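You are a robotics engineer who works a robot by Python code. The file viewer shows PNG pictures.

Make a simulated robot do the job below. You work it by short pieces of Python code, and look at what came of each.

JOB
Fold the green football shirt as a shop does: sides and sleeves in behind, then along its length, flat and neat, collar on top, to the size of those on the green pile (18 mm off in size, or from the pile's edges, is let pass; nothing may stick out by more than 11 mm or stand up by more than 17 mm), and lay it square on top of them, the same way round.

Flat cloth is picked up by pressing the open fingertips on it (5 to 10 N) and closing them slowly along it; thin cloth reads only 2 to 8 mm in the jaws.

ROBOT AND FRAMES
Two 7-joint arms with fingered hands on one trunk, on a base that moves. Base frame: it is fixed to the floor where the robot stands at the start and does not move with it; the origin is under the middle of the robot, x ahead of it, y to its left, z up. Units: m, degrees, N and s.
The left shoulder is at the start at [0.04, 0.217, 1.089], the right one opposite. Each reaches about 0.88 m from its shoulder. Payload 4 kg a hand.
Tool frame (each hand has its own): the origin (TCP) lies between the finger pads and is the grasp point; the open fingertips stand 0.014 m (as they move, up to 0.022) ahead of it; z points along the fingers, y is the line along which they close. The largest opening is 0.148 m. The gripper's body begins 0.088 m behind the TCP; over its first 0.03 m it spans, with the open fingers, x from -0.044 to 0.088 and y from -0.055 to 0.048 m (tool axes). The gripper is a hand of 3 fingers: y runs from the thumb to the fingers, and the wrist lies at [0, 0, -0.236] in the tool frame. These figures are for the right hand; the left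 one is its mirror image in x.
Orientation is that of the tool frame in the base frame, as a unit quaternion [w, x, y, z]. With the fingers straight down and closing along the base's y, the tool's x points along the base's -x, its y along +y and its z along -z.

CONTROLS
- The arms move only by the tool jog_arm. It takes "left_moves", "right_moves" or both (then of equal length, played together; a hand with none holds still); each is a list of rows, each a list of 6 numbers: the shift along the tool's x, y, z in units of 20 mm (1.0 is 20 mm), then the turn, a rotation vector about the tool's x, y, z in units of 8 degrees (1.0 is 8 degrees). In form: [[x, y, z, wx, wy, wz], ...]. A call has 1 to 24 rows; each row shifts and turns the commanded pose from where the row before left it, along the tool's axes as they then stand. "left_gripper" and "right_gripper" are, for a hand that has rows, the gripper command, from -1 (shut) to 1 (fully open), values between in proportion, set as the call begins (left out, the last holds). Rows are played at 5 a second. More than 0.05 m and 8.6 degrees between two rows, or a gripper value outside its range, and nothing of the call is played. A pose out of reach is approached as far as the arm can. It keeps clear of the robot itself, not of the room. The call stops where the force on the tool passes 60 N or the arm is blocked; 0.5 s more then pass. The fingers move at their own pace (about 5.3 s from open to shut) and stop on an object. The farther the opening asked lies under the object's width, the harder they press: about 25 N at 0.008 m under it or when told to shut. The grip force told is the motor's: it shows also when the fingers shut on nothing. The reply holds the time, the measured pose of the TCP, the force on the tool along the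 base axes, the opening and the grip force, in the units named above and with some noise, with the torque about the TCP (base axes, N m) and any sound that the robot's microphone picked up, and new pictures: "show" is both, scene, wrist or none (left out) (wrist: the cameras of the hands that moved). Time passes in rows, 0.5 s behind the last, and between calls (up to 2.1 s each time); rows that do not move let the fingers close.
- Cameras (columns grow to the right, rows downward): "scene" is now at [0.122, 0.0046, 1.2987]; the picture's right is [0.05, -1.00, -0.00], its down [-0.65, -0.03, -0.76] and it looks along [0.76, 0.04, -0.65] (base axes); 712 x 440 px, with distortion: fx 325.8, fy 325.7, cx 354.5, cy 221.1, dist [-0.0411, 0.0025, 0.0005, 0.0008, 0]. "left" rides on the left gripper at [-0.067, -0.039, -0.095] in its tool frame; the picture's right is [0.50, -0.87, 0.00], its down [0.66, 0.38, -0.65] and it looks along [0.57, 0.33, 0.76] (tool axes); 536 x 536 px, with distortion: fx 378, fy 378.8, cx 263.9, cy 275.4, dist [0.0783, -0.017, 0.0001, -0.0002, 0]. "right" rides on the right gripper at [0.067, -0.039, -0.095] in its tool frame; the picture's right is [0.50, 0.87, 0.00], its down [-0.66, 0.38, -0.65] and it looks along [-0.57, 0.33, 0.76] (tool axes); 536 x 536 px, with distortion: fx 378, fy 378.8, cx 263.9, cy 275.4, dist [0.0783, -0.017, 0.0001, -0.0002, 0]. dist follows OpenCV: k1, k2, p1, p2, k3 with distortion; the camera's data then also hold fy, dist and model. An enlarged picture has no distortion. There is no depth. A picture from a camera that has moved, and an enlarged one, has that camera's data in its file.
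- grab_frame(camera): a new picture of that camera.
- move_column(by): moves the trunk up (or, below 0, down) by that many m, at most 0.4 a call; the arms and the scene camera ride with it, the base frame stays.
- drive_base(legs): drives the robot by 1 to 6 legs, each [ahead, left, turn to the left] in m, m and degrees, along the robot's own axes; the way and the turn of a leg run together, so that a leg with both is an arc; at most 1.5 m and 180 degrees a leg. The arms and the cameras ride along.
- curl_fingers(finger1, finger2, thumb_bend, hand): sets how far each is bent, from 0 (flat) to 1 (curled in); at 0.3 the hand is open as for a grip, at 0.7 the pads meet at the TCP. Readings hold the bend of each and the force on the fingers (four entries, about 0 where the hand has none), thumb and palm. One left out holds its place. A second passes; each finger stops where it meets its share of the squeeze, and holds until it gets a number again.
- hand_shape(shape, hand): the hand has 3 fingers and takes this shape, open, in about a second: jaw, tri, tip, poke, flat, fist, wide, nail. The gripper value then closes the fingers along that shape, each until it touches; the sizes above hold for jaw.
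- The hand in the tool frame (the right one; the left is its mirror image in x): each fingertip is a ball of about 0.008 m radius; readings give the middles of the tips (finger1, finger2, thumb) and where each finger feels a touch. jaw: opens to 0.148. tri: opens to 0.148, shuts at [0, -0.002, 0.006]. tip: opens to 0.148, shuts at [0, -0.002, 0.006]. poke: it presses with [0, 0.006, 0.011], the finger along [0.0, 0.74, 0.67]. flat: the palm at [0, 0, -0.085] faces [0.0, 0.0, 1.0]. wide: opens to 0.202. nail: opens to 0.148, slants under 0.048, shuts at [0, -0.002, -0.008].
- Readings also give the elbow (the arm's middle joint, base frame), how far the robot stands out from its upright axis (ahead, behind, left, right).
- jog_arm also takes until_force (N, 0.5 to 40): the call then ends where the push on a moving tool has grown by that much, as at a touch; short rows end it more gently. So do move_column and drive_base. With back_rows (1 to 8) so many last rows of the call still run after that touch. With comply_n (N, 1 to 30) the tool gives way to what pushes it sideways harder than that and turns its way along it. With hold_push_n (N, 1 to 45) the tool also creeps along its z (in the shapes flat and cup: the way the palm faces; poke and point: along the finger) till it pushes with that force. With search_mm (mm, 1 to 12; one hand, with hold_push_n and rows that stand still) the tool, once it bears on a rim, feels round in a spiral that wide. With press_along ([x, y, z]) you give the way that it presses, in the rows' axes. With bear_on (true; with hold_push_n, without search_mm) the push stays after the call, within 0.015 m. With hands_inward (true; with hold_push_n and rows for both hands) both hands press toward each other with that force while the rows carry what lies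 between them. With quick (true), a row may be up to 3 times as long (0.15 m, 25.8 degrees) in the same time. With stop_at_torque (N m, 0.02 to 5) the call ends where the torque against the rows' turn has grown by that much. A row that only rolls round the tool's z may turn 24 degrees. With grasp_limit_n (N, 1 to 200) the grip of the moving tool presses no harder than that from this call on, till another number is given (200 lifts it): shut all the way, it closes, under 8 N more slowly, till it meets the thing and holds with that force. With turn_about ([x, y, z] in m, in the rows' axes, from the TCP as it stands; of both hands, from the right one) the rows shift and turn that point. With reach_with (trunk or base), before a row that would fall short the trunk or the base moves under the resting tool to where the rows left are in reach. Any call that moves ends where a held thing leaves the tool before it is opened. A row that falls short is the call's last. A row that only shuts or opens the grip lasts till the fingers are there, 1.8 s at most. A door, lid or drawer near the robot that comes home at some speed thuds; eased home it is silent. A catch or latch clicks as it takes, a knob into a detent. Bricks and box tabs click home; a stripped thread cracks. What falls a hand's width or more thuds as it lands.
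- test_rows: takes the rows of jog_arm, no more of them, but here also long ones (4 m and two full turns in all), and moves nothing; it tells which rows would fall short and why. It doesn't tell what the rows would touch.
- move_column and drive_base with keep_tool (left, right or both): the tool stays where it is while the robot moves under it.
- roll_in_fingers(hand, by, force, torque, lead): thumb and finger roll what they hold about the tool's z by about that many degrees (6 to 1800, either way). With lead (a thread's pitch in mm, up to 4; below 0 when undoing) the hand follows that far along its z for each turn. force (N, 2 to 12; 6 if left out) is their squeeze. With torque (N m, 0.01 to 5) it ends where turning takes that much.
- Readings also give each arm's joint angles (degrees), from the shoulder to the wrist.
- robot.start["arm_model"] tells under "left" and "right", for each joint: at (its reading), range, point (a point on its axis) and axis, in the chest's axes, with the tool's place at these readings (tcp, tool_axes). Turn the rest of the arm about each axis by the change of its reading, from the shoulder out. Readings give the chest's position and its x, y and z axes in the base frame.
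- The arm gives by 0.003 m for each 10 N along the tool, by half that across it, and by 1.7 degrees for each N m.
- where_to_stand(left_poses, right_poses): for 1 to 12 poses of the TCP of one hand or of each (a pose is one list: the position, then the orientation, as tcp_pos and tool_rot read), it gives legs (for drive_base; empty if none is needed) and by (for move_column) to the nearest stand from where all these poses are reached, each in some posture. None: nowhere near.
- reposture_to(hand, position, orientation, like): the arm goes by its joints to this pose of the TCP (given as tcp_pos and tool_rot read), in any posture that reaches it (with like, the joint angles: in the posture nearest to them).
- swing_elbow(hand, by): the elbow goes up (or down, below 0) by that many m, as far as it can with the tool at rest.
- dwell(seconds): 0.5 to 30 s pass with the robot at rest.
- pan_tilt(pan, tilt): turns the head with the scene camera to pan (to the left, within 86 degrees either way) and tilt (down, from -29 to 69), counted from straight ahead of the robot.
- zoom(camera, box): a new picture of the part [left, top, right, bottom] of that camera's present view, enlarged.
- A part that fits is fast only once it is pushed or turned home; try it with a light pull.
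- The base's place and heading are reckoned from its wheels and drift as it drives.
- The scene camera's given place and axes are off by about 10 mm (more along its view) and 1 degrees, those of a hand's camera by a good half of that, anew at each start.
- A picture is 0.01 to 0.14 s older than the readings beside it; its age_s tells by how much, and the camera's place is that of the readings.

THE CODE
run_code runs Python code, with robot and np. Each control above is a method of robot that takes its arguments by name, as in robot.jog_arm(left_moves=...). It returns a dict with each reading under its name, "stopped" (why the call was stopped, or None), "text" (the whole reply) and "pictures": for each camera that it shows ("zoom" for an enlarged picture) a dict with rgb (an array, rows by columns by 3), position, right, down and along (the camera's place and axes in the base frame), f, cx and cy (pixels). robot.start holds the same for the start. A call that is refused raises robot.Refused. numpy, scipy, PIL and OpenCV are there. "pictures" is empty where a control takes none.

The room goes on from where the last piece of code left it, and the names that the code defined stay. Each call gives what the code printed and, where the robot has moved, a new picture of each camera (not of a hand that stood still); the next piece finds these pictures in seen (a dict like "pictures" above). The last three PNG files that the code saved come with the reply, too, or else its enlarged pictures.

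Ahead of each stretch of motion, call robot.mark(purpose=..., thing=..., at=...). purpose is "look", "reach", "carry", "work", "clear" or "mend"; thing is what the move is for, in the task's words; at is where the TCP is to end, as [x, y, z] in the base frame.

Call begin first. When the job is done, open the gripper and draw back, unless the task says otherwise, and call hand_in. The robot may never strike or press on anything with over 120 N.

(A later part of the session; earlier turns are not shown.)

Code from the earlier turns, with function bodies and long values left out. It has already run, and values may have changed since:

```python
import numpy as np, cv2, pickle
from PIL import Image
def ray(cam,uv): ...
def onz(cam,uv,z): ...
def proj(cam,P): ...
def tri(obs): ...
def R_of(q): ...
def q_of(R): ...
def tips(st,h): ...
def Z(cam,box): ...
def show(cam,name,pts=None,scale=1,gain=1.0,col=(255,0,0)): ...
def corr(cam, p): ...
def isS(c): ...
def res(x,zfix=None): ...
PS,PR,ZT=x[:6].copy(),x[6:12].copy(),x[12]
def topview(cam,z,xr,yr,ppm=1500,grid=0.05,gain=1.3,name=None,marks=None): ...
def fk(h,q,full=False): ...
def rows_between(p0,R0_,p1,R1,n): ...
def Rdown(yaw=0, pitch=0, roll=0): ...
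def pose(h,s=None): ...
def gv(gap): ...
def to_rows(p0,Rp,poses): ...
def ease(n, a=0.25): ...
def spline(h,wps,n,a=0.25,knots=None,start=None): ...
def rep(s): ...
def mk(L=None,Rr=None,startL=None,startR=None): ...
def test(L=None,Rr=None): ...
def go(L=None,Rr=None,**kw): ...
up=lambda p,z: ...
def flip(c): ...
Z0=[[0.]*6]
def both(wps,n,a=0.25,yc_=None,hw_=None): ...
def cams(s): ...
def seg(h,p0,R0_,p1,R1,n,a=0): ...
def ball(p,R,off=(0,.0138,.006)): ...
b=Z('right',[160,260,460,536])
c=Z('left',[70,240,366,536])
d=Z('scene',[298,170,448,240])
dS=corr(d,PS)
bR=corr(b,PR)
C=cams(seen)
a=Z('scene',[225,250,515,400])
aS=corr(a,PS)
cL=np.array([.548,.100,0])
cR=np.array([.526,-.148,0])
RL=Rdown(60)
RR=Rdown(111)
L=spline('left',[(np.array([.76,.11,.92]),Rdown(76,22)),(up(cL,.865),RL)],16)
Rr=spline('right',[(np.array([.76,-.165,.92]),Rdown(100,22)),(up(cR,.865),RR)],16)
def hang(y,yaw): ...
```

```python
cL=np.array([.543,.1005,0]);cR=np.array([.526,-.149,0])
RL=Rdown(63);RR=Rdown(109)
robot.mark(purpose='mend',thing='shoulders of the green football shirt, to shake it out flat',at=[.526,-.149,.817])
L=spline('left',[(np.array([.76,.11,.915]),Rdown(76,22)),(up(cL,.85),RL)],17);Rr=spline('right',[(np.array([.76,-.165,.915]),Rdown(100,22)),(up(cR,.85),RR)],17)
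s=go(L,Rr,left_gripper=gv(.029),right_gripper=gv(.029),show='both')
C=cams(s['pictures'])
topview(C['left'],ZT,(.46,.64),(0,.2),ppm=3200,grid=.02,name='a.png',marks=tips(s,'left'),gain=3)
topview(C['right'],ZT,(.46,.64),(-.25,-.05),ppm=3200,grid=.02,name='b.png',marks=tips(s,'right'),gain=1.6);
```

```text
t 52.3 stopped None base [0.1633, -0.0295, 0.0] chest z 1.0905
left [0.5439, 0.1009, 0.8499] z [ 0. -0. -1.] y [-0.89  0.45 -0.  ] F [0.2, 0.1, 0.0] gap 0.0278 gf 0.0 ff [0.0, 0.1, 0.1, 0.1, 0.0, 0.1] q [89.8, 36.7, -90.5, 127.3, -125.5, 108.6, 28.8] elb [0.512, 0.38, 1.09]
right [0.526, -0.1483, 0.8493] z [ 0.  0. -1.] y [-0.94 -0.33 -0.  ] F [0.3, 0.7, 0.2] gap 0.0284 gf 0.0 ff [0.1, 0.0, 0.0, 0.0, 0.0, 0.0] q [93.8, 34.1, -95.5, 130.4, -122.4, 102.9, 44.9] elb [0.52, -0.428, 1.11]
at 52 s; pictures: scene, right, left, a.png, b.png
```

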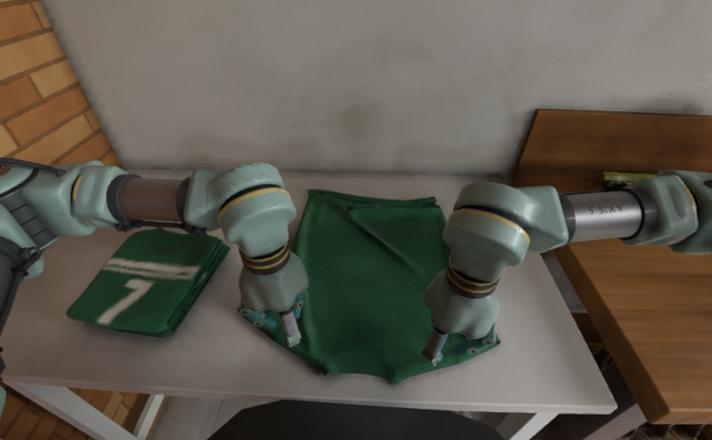

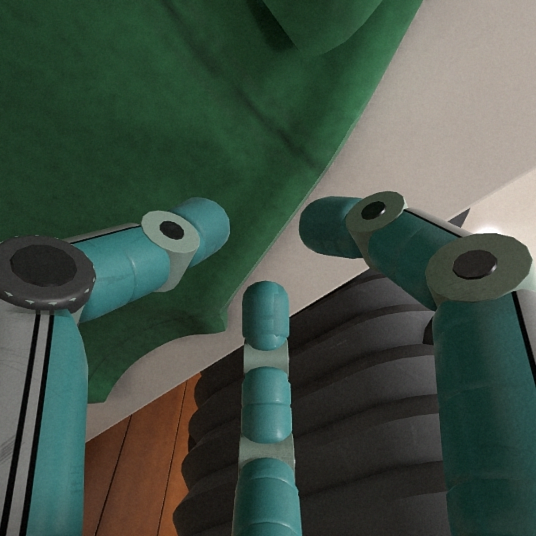

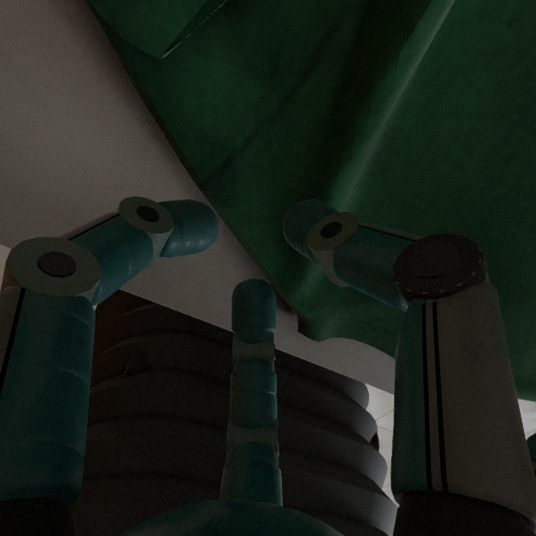

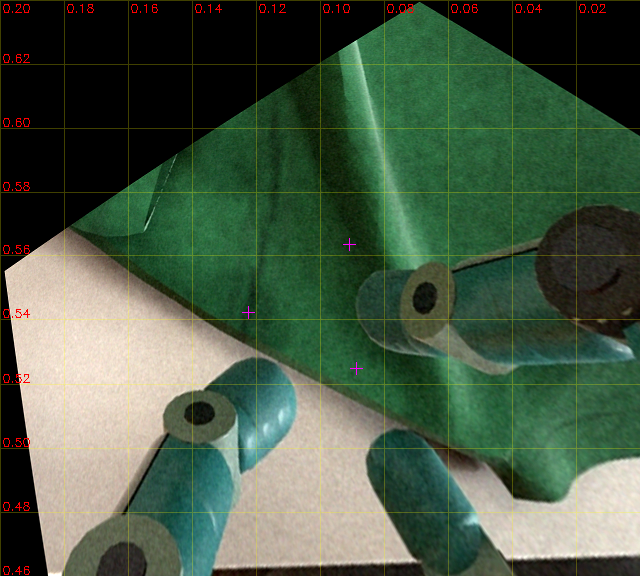

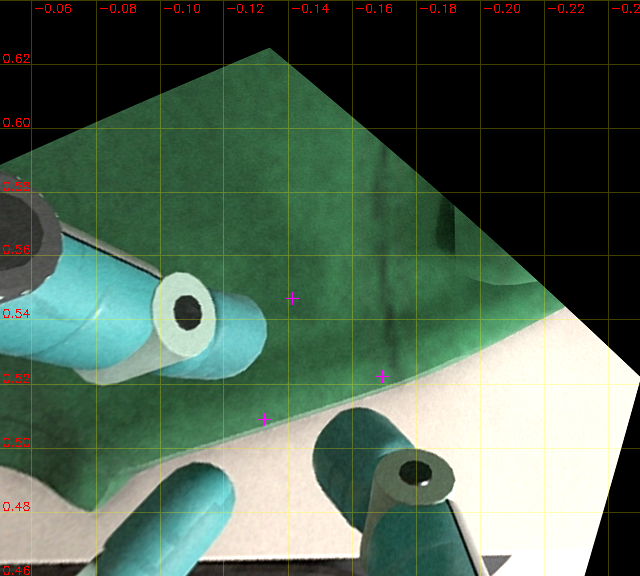

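```python
cL=np.array([.542,.1012,0]);cR=np.array([.527,-.1487,0])
L=spline('left',[(up(cL,.823),RL)],4)+[(up(cL,z),RL) for z in (.82,.817,.814,.811)];Rr=spline('right',[(up(cR,.823),RR)],4)+[(up(cR,z),RR) for z in (.82,.817,.814,.811)]
s=go(L,Rr,until_force=4.5)
s=rep(robot.jog_arm(left_moves=Z0*2,right_moves=Z0*2,hold_push_n=6))
s=rep(robot.jog_arm(left_moves=Z0*8,right_moves=Z0*8,left_gripper=-1,right_gripper=-1,hold_push_n=6))
print(s['left_fingertips'],s['right_fingertips'])
a=Z('left',[160,150,340,330]);b=Z('right',[175,150,355,330])
show(a,'a.png',gain=4);show(b,'b.png',gain=1.8)
```

```text
t 54.8 stopped stopped in row 8 (right hand): the force on the tool changed by as much as was asked; the commanded pose now lies on the row's line, as far along as the tool got base [0.1633, -0.0295, 0.0] chest z 1.0904
left [0.5419, 0.1008, 0.8161] z [-0.   -0.01 -1.  ] y [-0.89  0.45 -0.  ] F [0.0, 0.1, 2.2] gap 0.0289 gf 0.0 ff [0.1, 0.0, 0.0, 0.0, 0.0, 0.0] q [86.0, 36.7, -92.8, 127.2, -129.6, 106.0, 30.2] elb [0.511, 0.38, 1.068]
right [0.5274, -0.1487, 0.8166] z [ 0.  0. -1.] y [-0.95 -0.32 -0.  ] F [-0.2, 0.6, 3.2] gap 0.0289 gf 0.0 ff [0.0, 0.0, 0.1, 0.1, 0.1, 0.1] q [90.0, 34.0, -98.0, 129.6, -126.6, 100.7, 46.0] elb [0.521, -0.427, 1.087]
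t 55.5 stopped None base [0.1633, -0.0295, 0.0] chest z 1.0905
left [0.5418, 0.1007, 0.816] z [ 0. -0. -1.] y [-0.89  0.45 -0.  ] F [0.3, 0.0, 4.2] gap 0.0289 gf 0.1 ff [0.2, 0.0, 0.0, 0.0, 0.0, 0.1] q [85.9, 36.6, -92.9, 127.3, -129.7, 106.0, 30.3] elb [0.5111, 0.379, 1.068]
right [0.5272, -0.1487, 0.8166] z [ 0.  0. -1.] y [-0.95 -0.32 -0.  ] F [0.3, 0.3, 5.3] gap 0.0292 gf 0.0 ff [0.1, 0.0, 0.1, 0.0, 0.0, 0.1] q [90.0, 34.0, -98.0, 129.6, -126.7, 100.7, 46.1] elb [0.521, -0.427, 1.087]
t 58.6 stopped None base [0.1633, -0.0295, 0.0] chest z 1.0905
left [0.5423, 0.1003, 0.8163] z [ 0. -0. -1.] y [-0.89  0.45 -0.  ] F [0.2, 0.3, 5.9] gap 0.0 gf 25.3 ff [0.0, 0.0, 0.0, 0.0, 0.1, 0.0] q [86.0, 36.6, -92.9, 127.1, -129.7, 106.0, 30.3] elb [0.512, 0.379, 1.068]
right [0.5272, -0.1487, 0.8177] z [ 0.  0. -1.] y [-0.95 -0.32 -0.  ] F [0.2, 0.7, 6.2] gap 0.0 gf 24.5 ff [0.0, 0.0, 0.1, 0.0, 0.0, 0.0] q [90.1, 34.0, -97.9, 129.5, -126.5, 100.8, 46.0] elb [0.521, -0.427, 1.088]
[[-0.0066, 0.0051, 0.0062], [0.0083, 0.0053, 0.006], [0.0002, -0.0081, 0.0061]] [[0.0082, 0.0044, 0.0062], [-0.0082, 0.0046, 0.0065], [-0.0008, -0.0092, 0.0067]]
at 59 s; pictures: scene, right, left, a.png, b.png
```

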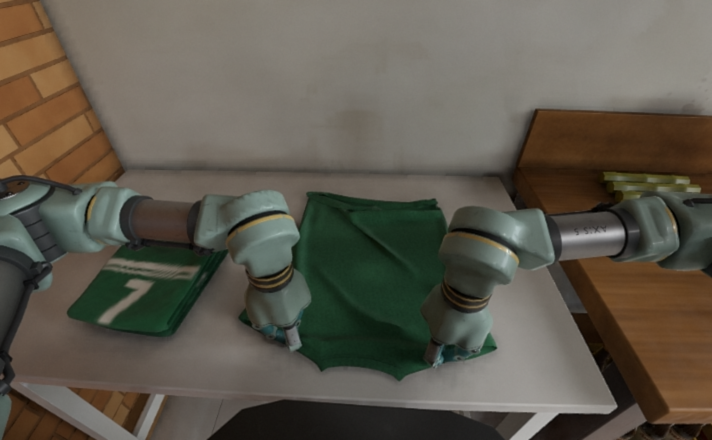

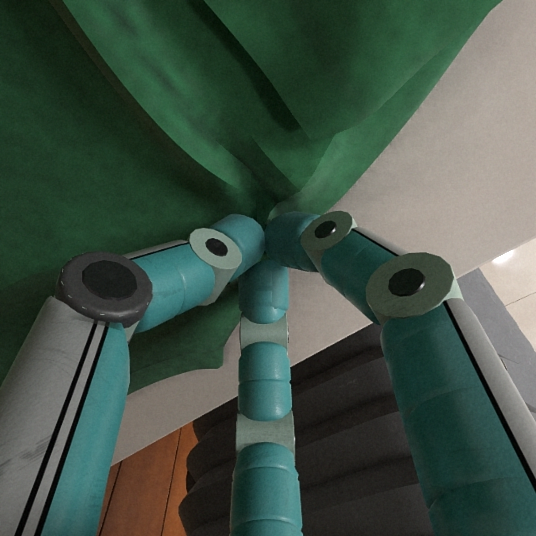

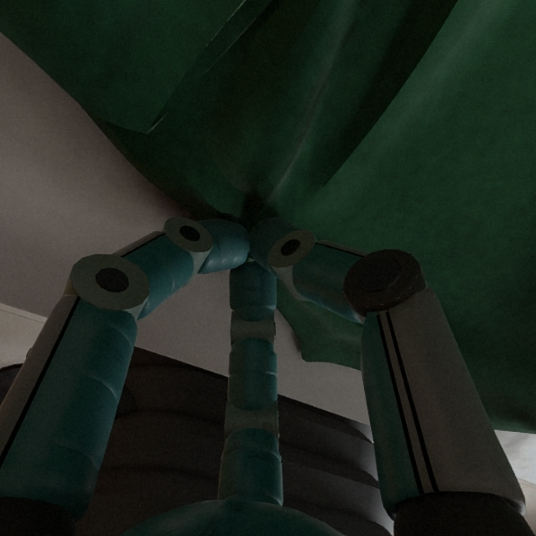

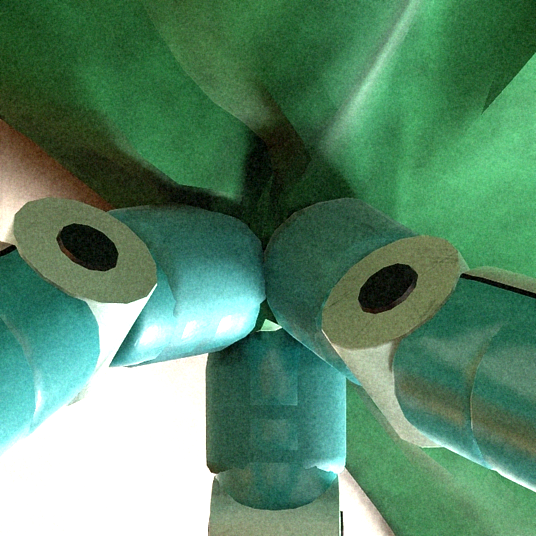

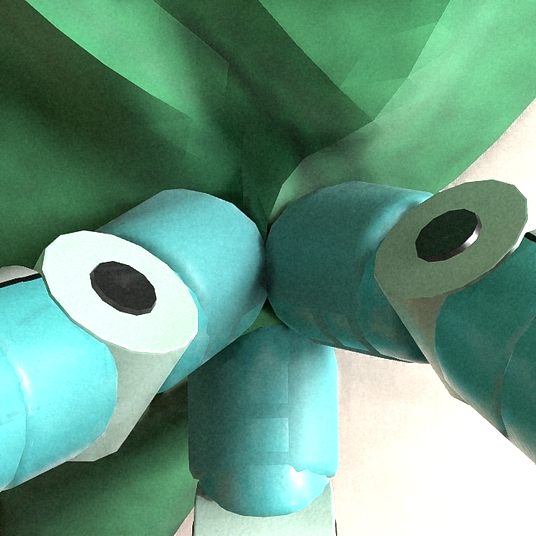

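```python
robot.mark(purpose='mend',thing='lift the green football shirt so that hem and ridges fall out',at=[.93,-.165,1.29])
L=spline('left',[(np.array([.548,.099,.85]),Rdown(63,2)),(np.array([.585,.097,.91]),Rdown(63,8))],9);Rr=spline('right',[(np.array([.535,-.149,.85]),Rdown(110,2)),(np.array([.58,-.153,.91]),Rdown(112,8))],9)
s=go(L,Rr)
a=Z('scene',[210,150,560,420]);show(a,'a.png',gain=1.6)
```

```text
t 60.9 stopped None base [0.1633, -0.0295, 0.0] chest z 1.0904
left [0.5845, 0.0966, 0.9075] z [ 0.14  0.   -0.99] y [-0.88  0.46 -0.12] F [-0.2, -0.8, -1.1] gap 0.0 gf 25.1 ff [0.1, 0.0, 0.1, 0.0, 0.1, 0.0] q [97.8, 35.4, -89.0, 124.5, -125.8, 111.0, 25.9] elb [0.513, 0.373, 1.135]
right [0.58, -0.1528, 0.9072] z [ 0.13 -0.   -0.99] y [-0.92 -0.37 -0.12] F [0.8, 1.0, 0.6] gap 0.0 gf 24.7 ff [0.1, 0.1, 0.1, 0.0, 0.1, 0.0] q [102.0, 34.5, -94.2, 125.0, -121.3, 104.7, 35.5] elb [0.513, -0.43, 1.155]
at 61 s; pictures: scene, right, left, a.png
```

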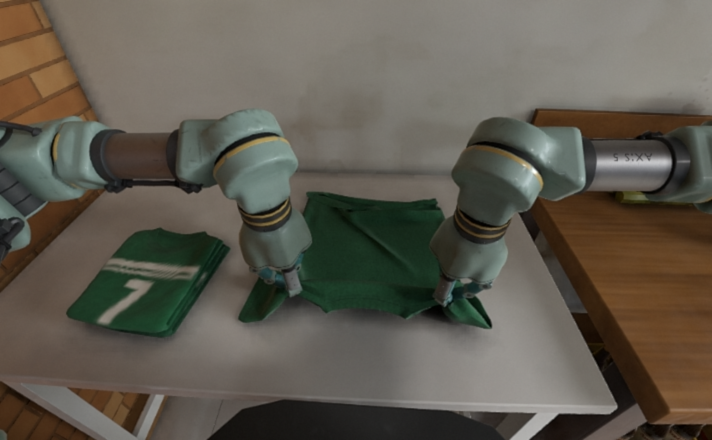

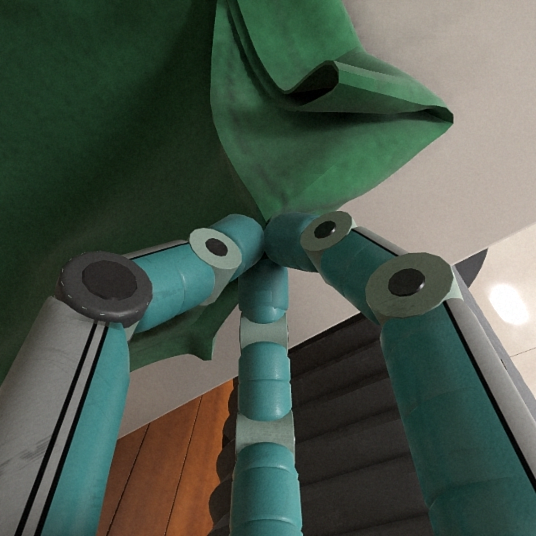

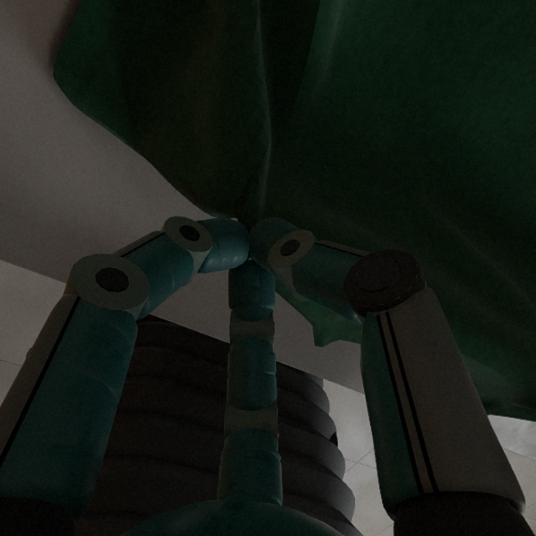

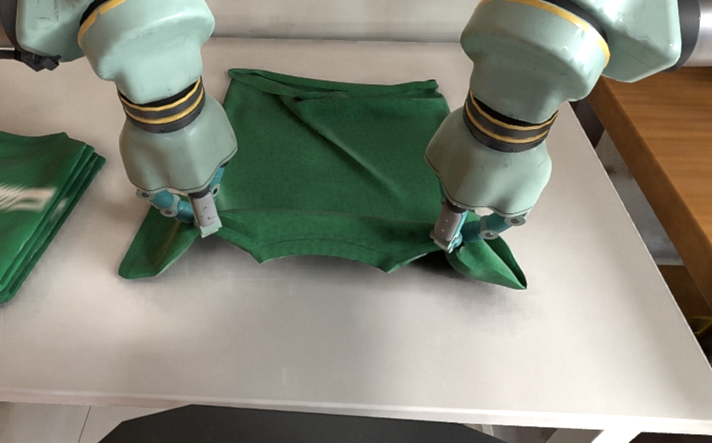

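```python
def both2(wps,n,y,w,yl=63,yr=114,a=0.25):
    return (spline('left',[(np.array([x,y+w,z]),Rdown(yl,p)) for x,z,p in wps],n,a),spline('right',[(np.array([x,y-w,z]),Rdown(yr,p)) for x,z,p in wps],n,a))
L,Rr=both2([(.71,.99,20),(.86,1.14,42),(.93,1.30,62)],22,-.04,.1235)
test(L,Rr)
s=go(L,Rr)
a=Z('scene',[230,0,560,300]);show(a,'a.png',gain=1.9,scale=1.5)
```

```text
every row is in reach
left fingertips at the last pose, as now bent (base frame): [[0.933, 0.091, 1.297], [0.93, 0.078, 1.291], [0.937, 0.079, 1.305]]
right fingertips at the last pose, as now bent (base frame): [[0.935, -0.17, 1.298], [0.932, -0.155, 1.292], [0.939, -0.157, 1.306]]
t 67.2 stopped None base [0.1633, -0.0295, 0.0] chest z 1.0904
left [0.929, 0.0825, 1.3005] z [ 0.89  0.   -0.46] y [-0.41  0.46 -0.79] F [-0.1, -0.9, -5.7] gap 0.0 gf 25.1 ff [0.0, 0.0, 0.0, 0.0, 0.0, 0.0] q [120.5, 10.7, -85.0, 47.7, -136.6, 81.0, -10.1] elb [0.514, 0.224, 1.279]
right [0.9291, -0.1611, 1.301] z [ 0.89  0.   -0.46] y [-0.42 -0.41 -0.81] F [5.4, 0.0, 3.1] gap 0.0 gf 24.6 ff [0.1, 0.0, 0.0, 0.1, 0.1, 0.0] q [122.1, 13.1, -89.5, 49.3, -131.4, 77.9, -6.0] elb [0.508, -0.301, 1.284]
at 67 s; pictures: scene, right, left, a.png
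```

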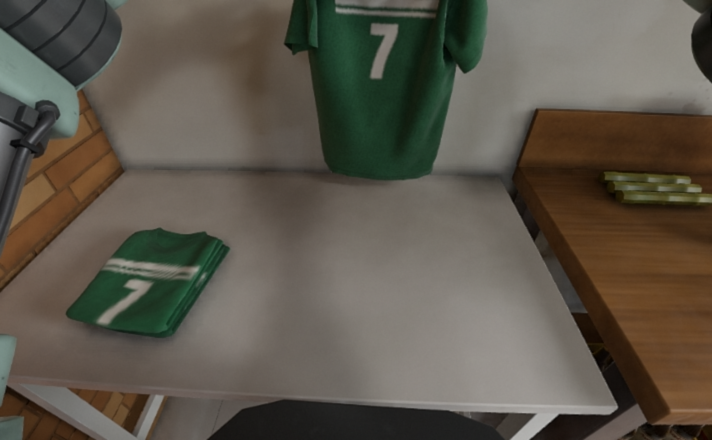

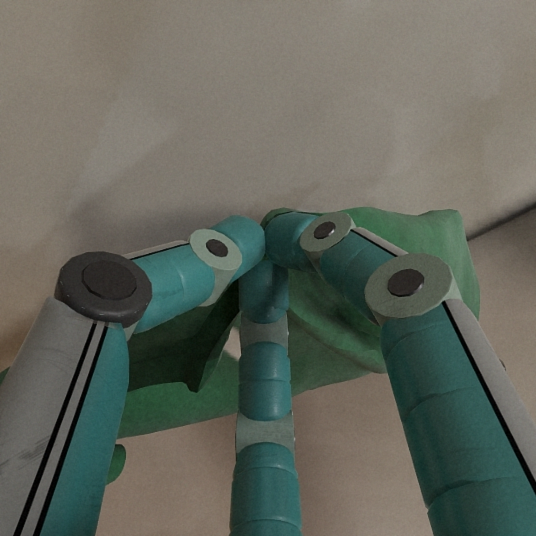

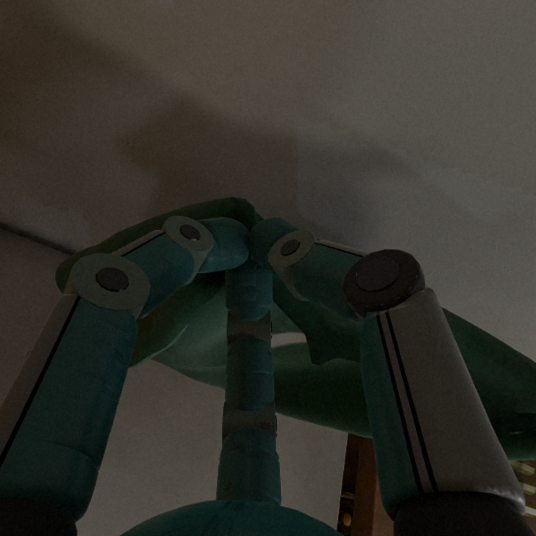

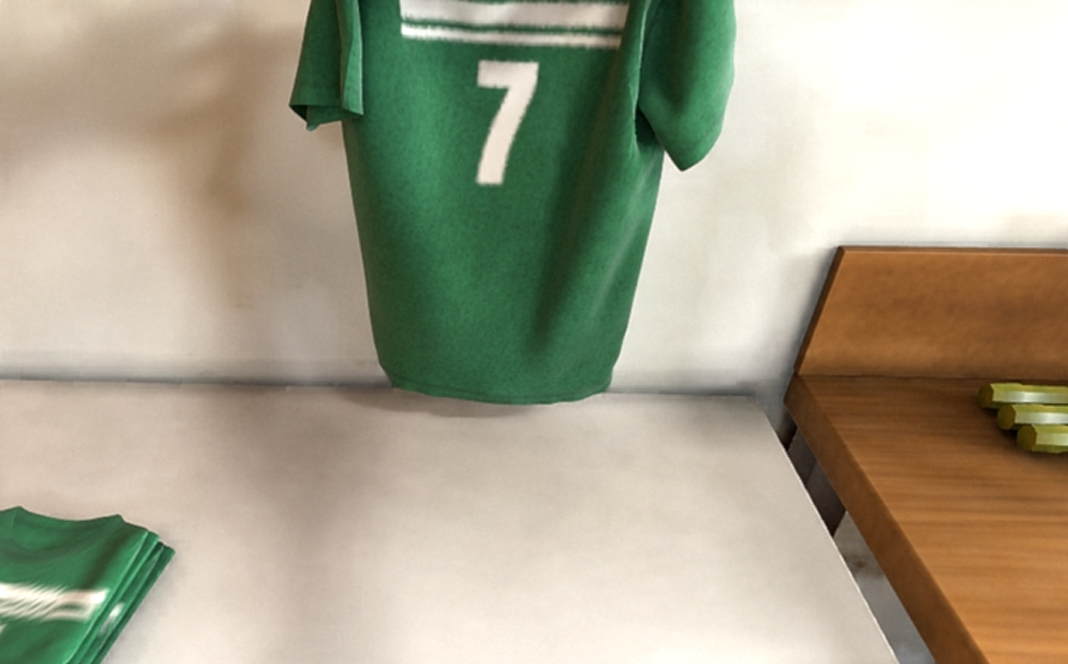

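```python
a=Z('scene',[270,0,500,200]);b=Z('right',[0,150,536,536]);c=Z('left',[0,150,536,536])
show(a,'a.png',gain=2.2,scale=1.8);show(b,'b.png',gain=2.2,scale=1.8);show(c,'c.png',gain=5,scale=1.8)
```

```text
at 69 s; pictures: a.png, b.png, c.png
```

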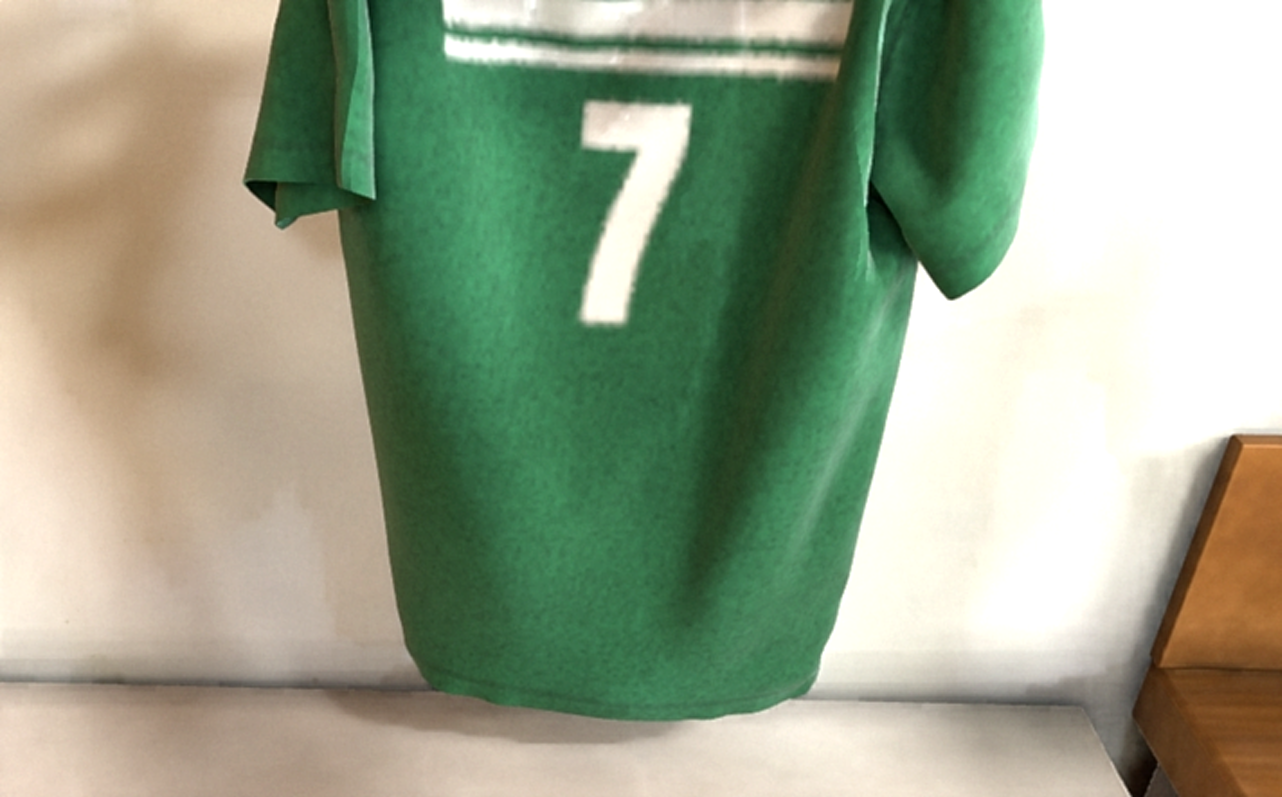

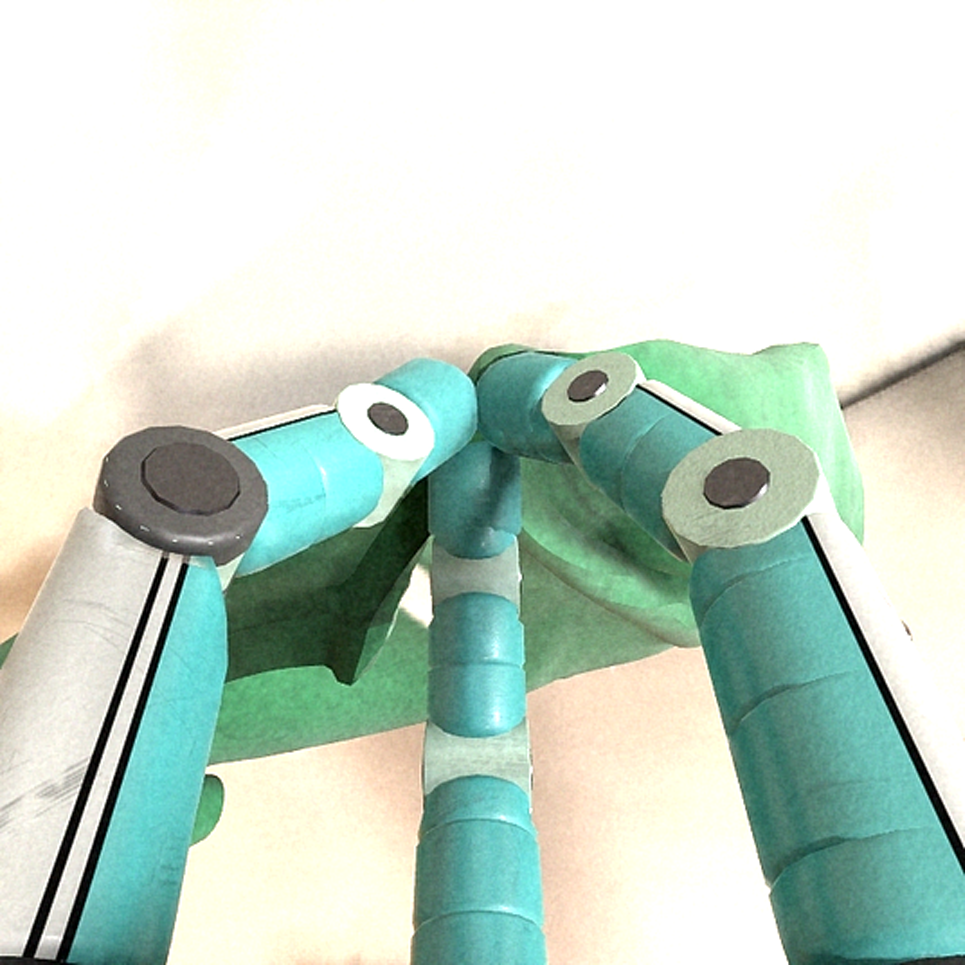

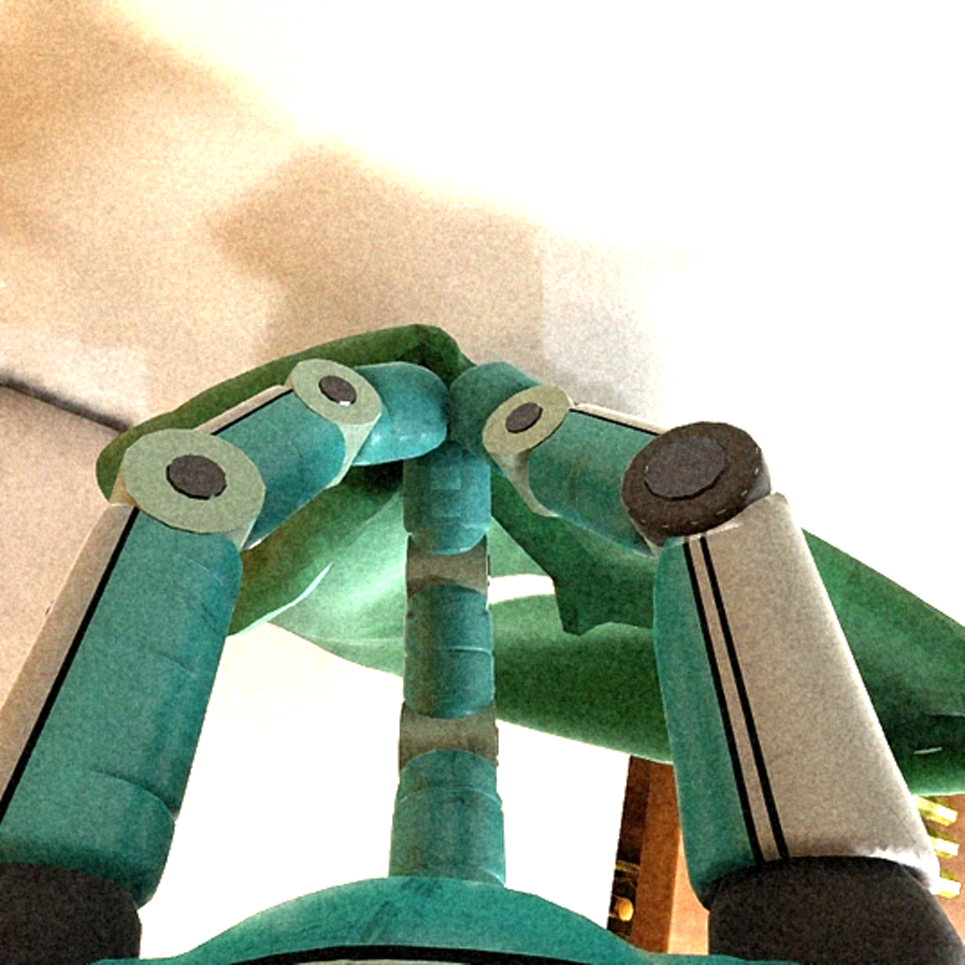

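```python
robot.mark(purpose='mend',thing='lay the green football shirt flat, face down',at=[.465,-.168,.82])
L,Rr=both2([(.905,1.24,56),(.72,1.075,30),(.56,.935,10),(.495,.87,3)],24,-.045,.1235,a=.15)
test(L,Rr)
s=go(L,Rr)
a=Z('scene',[210,150,560,420]);show(a,'a.png',gain=1.6)
topview(corr(a,PS),ZT,(.4,1.02),(-.38,.28),ppm=1400,name='b.png');
```

```text
every row is in reach
left fingertips at the last pose, as now bent (base frame): [[0.493, 0.088, 0.865], [0.486, 0.076, 0.865], [0.501, 0.076, 0.866]]
right fingertips at the last pose, as now bent (base frame): [[0.493, -0.178, 0.865], [0.487, -0.165, 0.865], [0.501, -0.167, 0.867]]
t 74.5 stopped None base [0.1633, -0.0295, 0.0] chest z 1.0906
left [0.4936, 0.0792, 0.8712] z [ 0.05 -0.01 -1.  ] y [-0.89  0.46 -0.05] F [0.5, -0.5, -0.1] gap 0.0 gf 25.3 ff [0.1, 0.0, 0.0, 0.0, 0.0, 0.1] q [91.9, 32.4, -88.0, 138.5, -126.0, 111.4, 42.6] elb [0.526, 0.356, 1.103]
right [0.4932, -0.1703, 0.8722] z [ 0.05 -0.   -1.  ] y [-0.91 -0.41 -0.05] F [0.8, 1.0, 0.7] gap 0.0 gf 24.9 ff [0.1, 0.1, 0.1, 0.0, 0.1, 0.1] q [97.9, 37.6, -94.9, 140.4, -121.7, 103.9, 46.0] elb [0.507, -0.447, 1.131]
at 75 s; pictures: scene, right, left, a.png, b.png
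```

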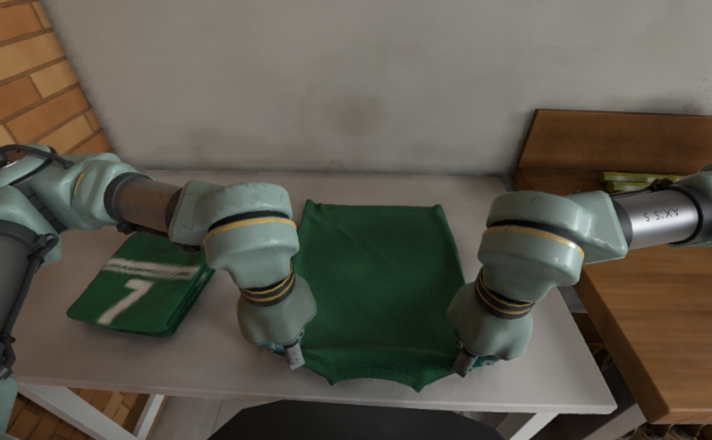

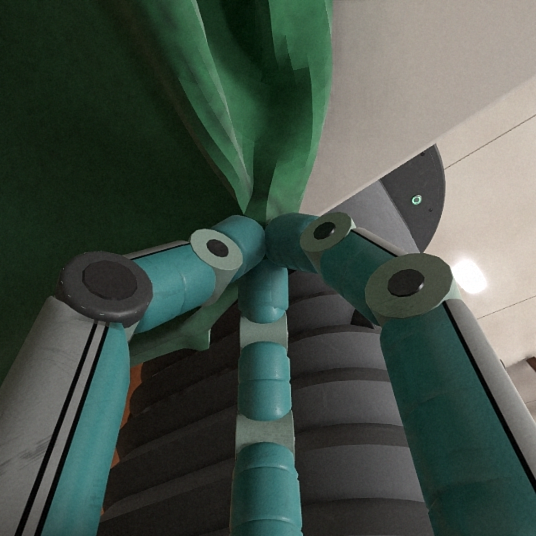

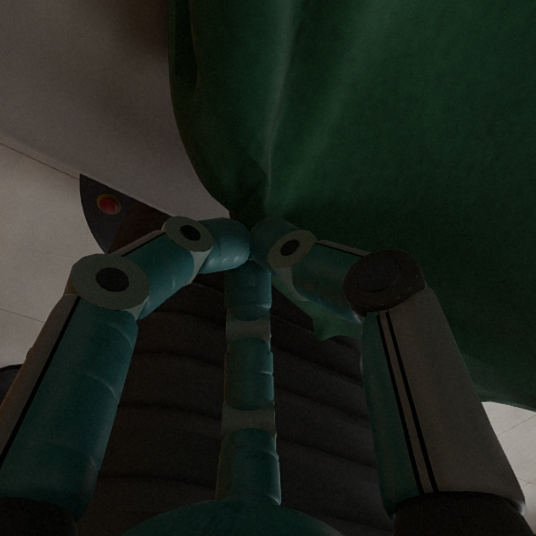

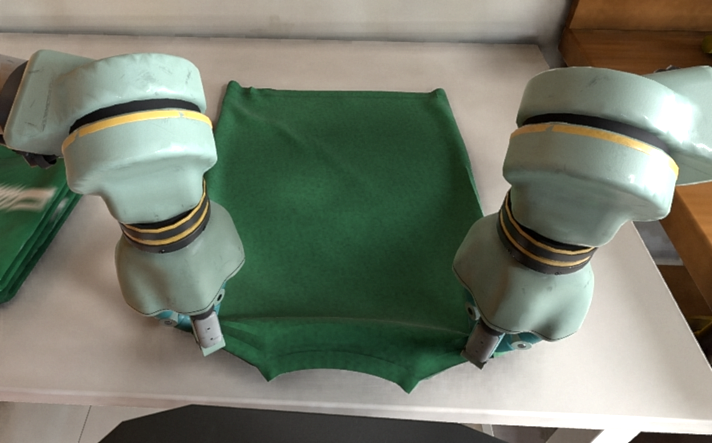

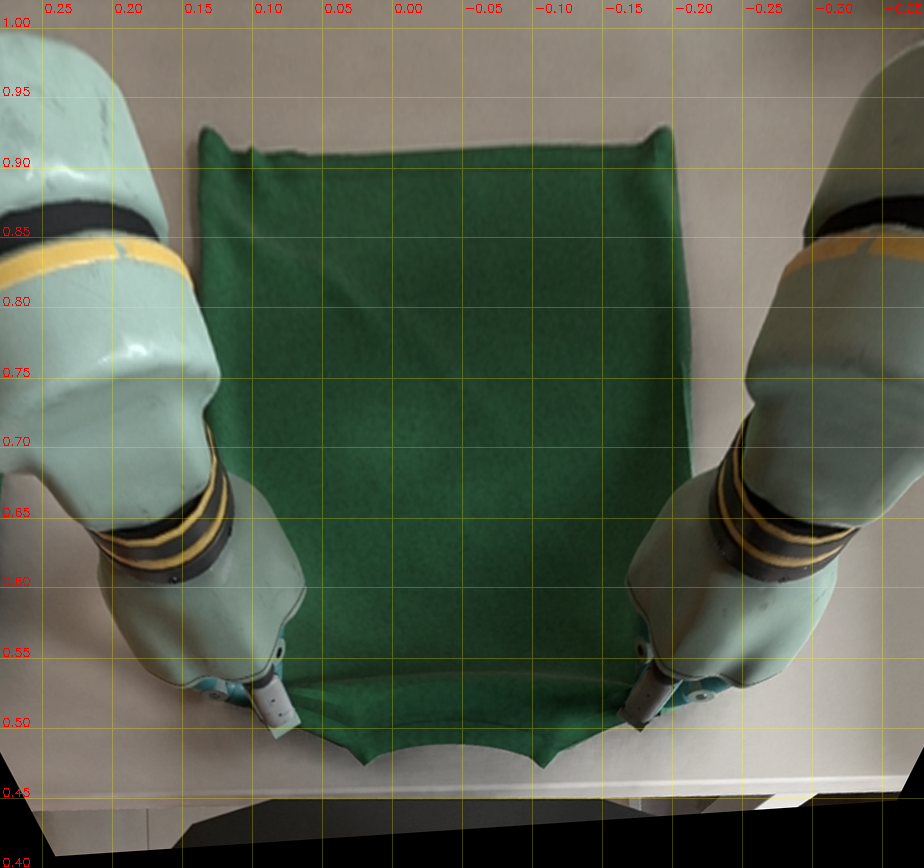

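```python
L,Rr=both2([(.478,.842,1),(.470,.820,0)],6,-.045,.1235)
s=go(L,Rr)
robot.mark(purpose='clear',thing='shoulders of the green football shirt',at=[.56,-.30,.90])
out={}
for h,sg,yaw in(('left',1,63),('right',-1,114)):
    p,R=pose(h);p1=p+[.003,sg*.010,.000]
    out[h]=seg(h,p,R,p1,Rdown(yaw),5)+spline(h,[(p1+[.01,sg*.01,.05],Rdown(yaw)),(np.array([.56,-.045+sg*.30,.915]),Rdown(90))],12,start=(p1,Rdown(yaw)))
s=go(out['left'],out['right'],left_gripper=gv(.03),right_gripper=gv(.03))
a=Z('scene',[210,150,560,420]);show(a,'a.png',gain=1.6)
topview(corr(a,PS),ZT,(.4,1.02),(-.38,.28),ppm=1400,name='b.png');
```

```text
t 76.5 stopped None base [0.1633, -0.0295, 0.0] chest z 1.0906
left [0.4701, 0.0784, 0.8204] z [ 0.  0. -1.] y [-0.89  0.46 -0.  ] F [0.2, -0.3, 0.2] gap 0.0 gf 24.9 ff [0.0, 0.0, 0.0, 0.0, 0.0, 0.1] q [85.2, 31.5, -92.8, 140.3, -132.1, 109.4, 46.4] elb [0.527, 0.351, 1.063]
right [0.4701, -0.1688, 0.8203] z [ 0. -0. -1.] y [-0.91 -0.41 -0.  ] F [0.8, 0.6, 1.5] gap 0.0 gf 25.2 ff [0.1, 0.1, 0.0, 0.1, 0.0, 0.1] q [90.6, 36.6, -99.3, 142.2, -128.7, 101.8, 50.3] elb [0.512, -0.442, 1.09]
t 81.1 stopped None base [0.1633, -0.0295, 0.0] chest z 1.0906
left [0.5593, 0.2559, 0.9147] z [-0.01 -0.   -1.  ] y [-1.   -0.01  0.01] F [0.5, -0.1, -0.4] gap 0.0278 gf 0.0 ff [0.0, 0.1, 0.0, 0.1, 0.0, 0.0] q [99.2, 60.5, -89.3, 123.1, -120.2, 116.6, 24.4] elb [0.404, 0.489, 1.125]
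right [0.56, -0.3454, 0.9139] z [-0.01 -0.   -1.  ] y [-1.    0.    0.01] F [0.6, 0.9, 0.8] gap 0.0297 gf 0.0 ff [0.1, 0.0, 0.0, 0.0, 0.0, 0.1] q [106.1, 63.8, -98.3, 121.4, -117.1, 112.2, 20.7] elb [0.383, -0.562, 1.139]
at 81 s; pictures: scene, right, left, a.png, b.png
```

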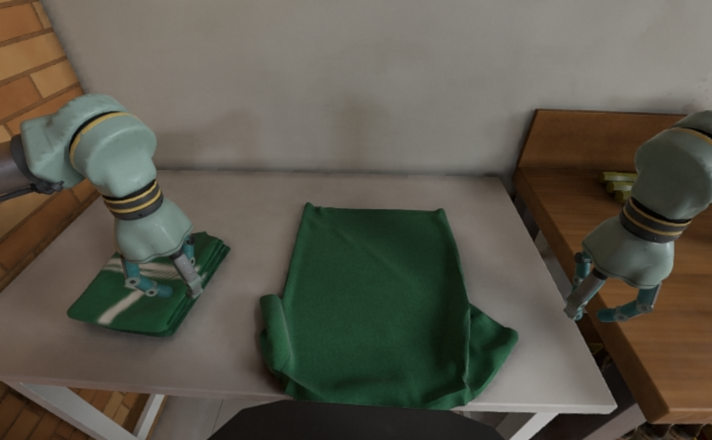

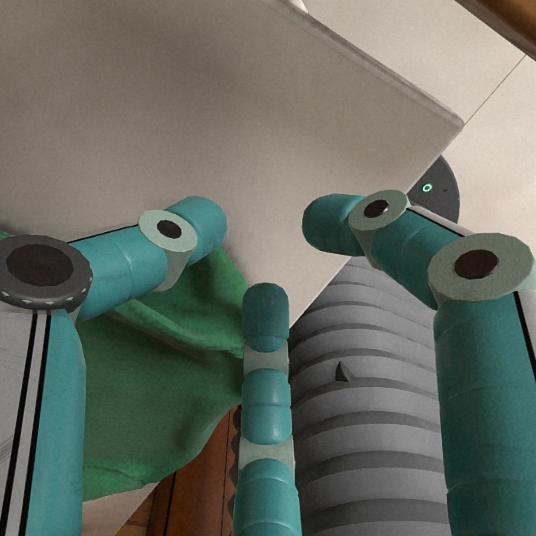

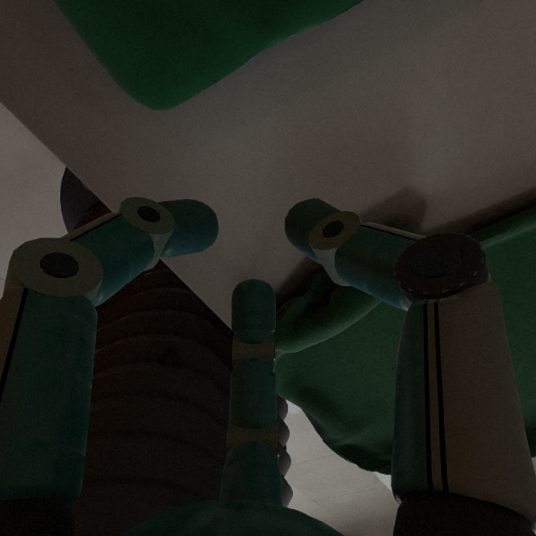

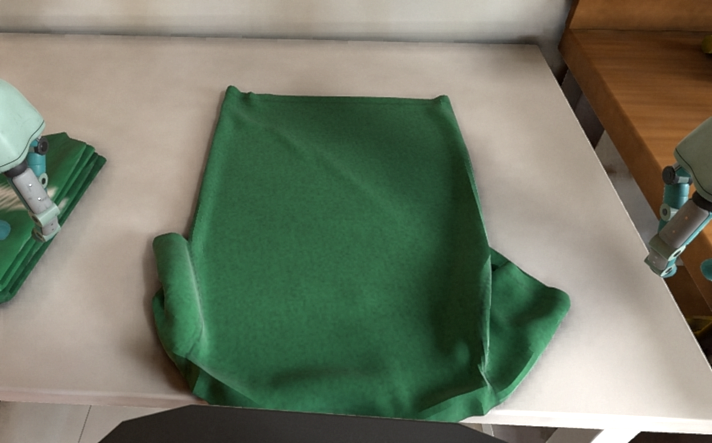

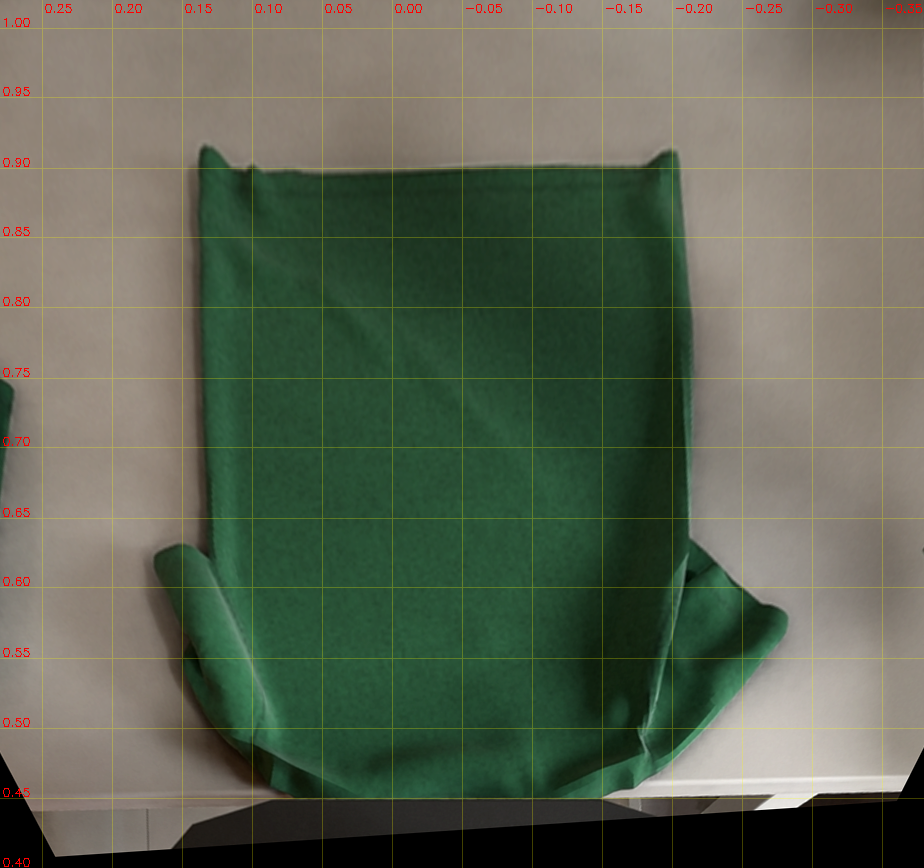

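```python
a=Z('scene',[235,280,345,410]);b=Z('scene',[425,285,540,415]);c=Z('left',[250,230,470,450]);d=Z('right',[60,220,290,450])
def side(ims,name,gains):
    H=max(i['rgb'].shape[0] for i in ims)
    Image.fromarray(np.hstack([np.pad(np.clip(i['rgb'].astype(float)*g,0,255).astype(np.uint8),((0,H-i['rgb'].shape[0]),(0,4),(0,0))) for i,g in zip(ims,gains)])).save(name)
side([a,b],'a.png',[2,2]);side([c,d],'b.png',[5,2])
```

```text
at 81 s; pictures: a.png, b.png
```

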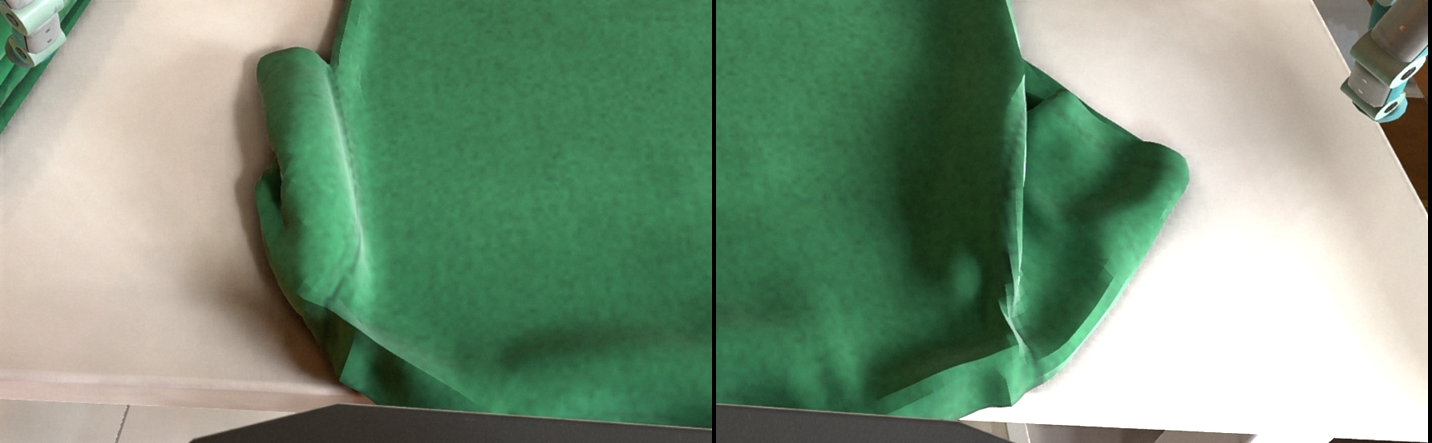

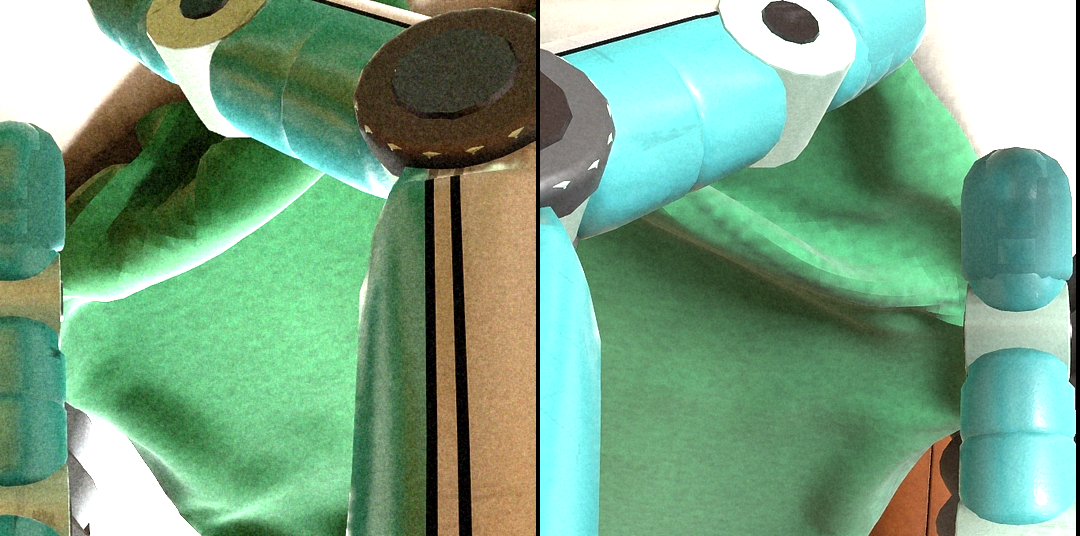

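```python
robot.mark(purpose='reach',thing='left sleeve of the green football shirt',at=[.55,.15,.82])
L=spline('left',[(np.array([.53,.165,.885]),Rdown(90))],8)
s=go(L,None,show='both')
c=Z('left',[150,20,450,320]);show(c,'a.png',gain=4.5,scale=1.7)
topview(c,.808,(.44,.68),(.04,.24),ppm=3600,grid=.02,name='b.png',gain=4.5,marks=tips(s,'left'));
```

```text
t 83.3 stopped None base [0.1633, -0.0295, 0.0] chest z 1.0906
left [0.5296, 0.1647, 0.8851] z [ 0.  0. -1.] y [-1.  0.  0.] F [0.4, 0.8, -0.6] gap 0.0278 gf 0.0 ff [0.0, 0.0, 0.0, 0.1, 0.0, 0.1] q [92.3, 48.1, -85.9, 132.0, -122.9, 114.4, 46.2] elb [0.467, 0.437, 1.104]
right [0.56, -0.3451, 0.9145] z [-0.01  0.   -1.  ] y [-1.    0.    0.01] F [0.4, 0.8, 0.4] gap 0.0297 gf 0.2 ff [0.0, 0.0, 0.0, 0.0, 0.1, 0.0] q [106.2, 63.8, -98.3, 121.5, -117.1, 112.2, 20.8] elb [0.383, -0.562, 1.14]
at 83 s; pictures: scene, left, a.png, b.png
```

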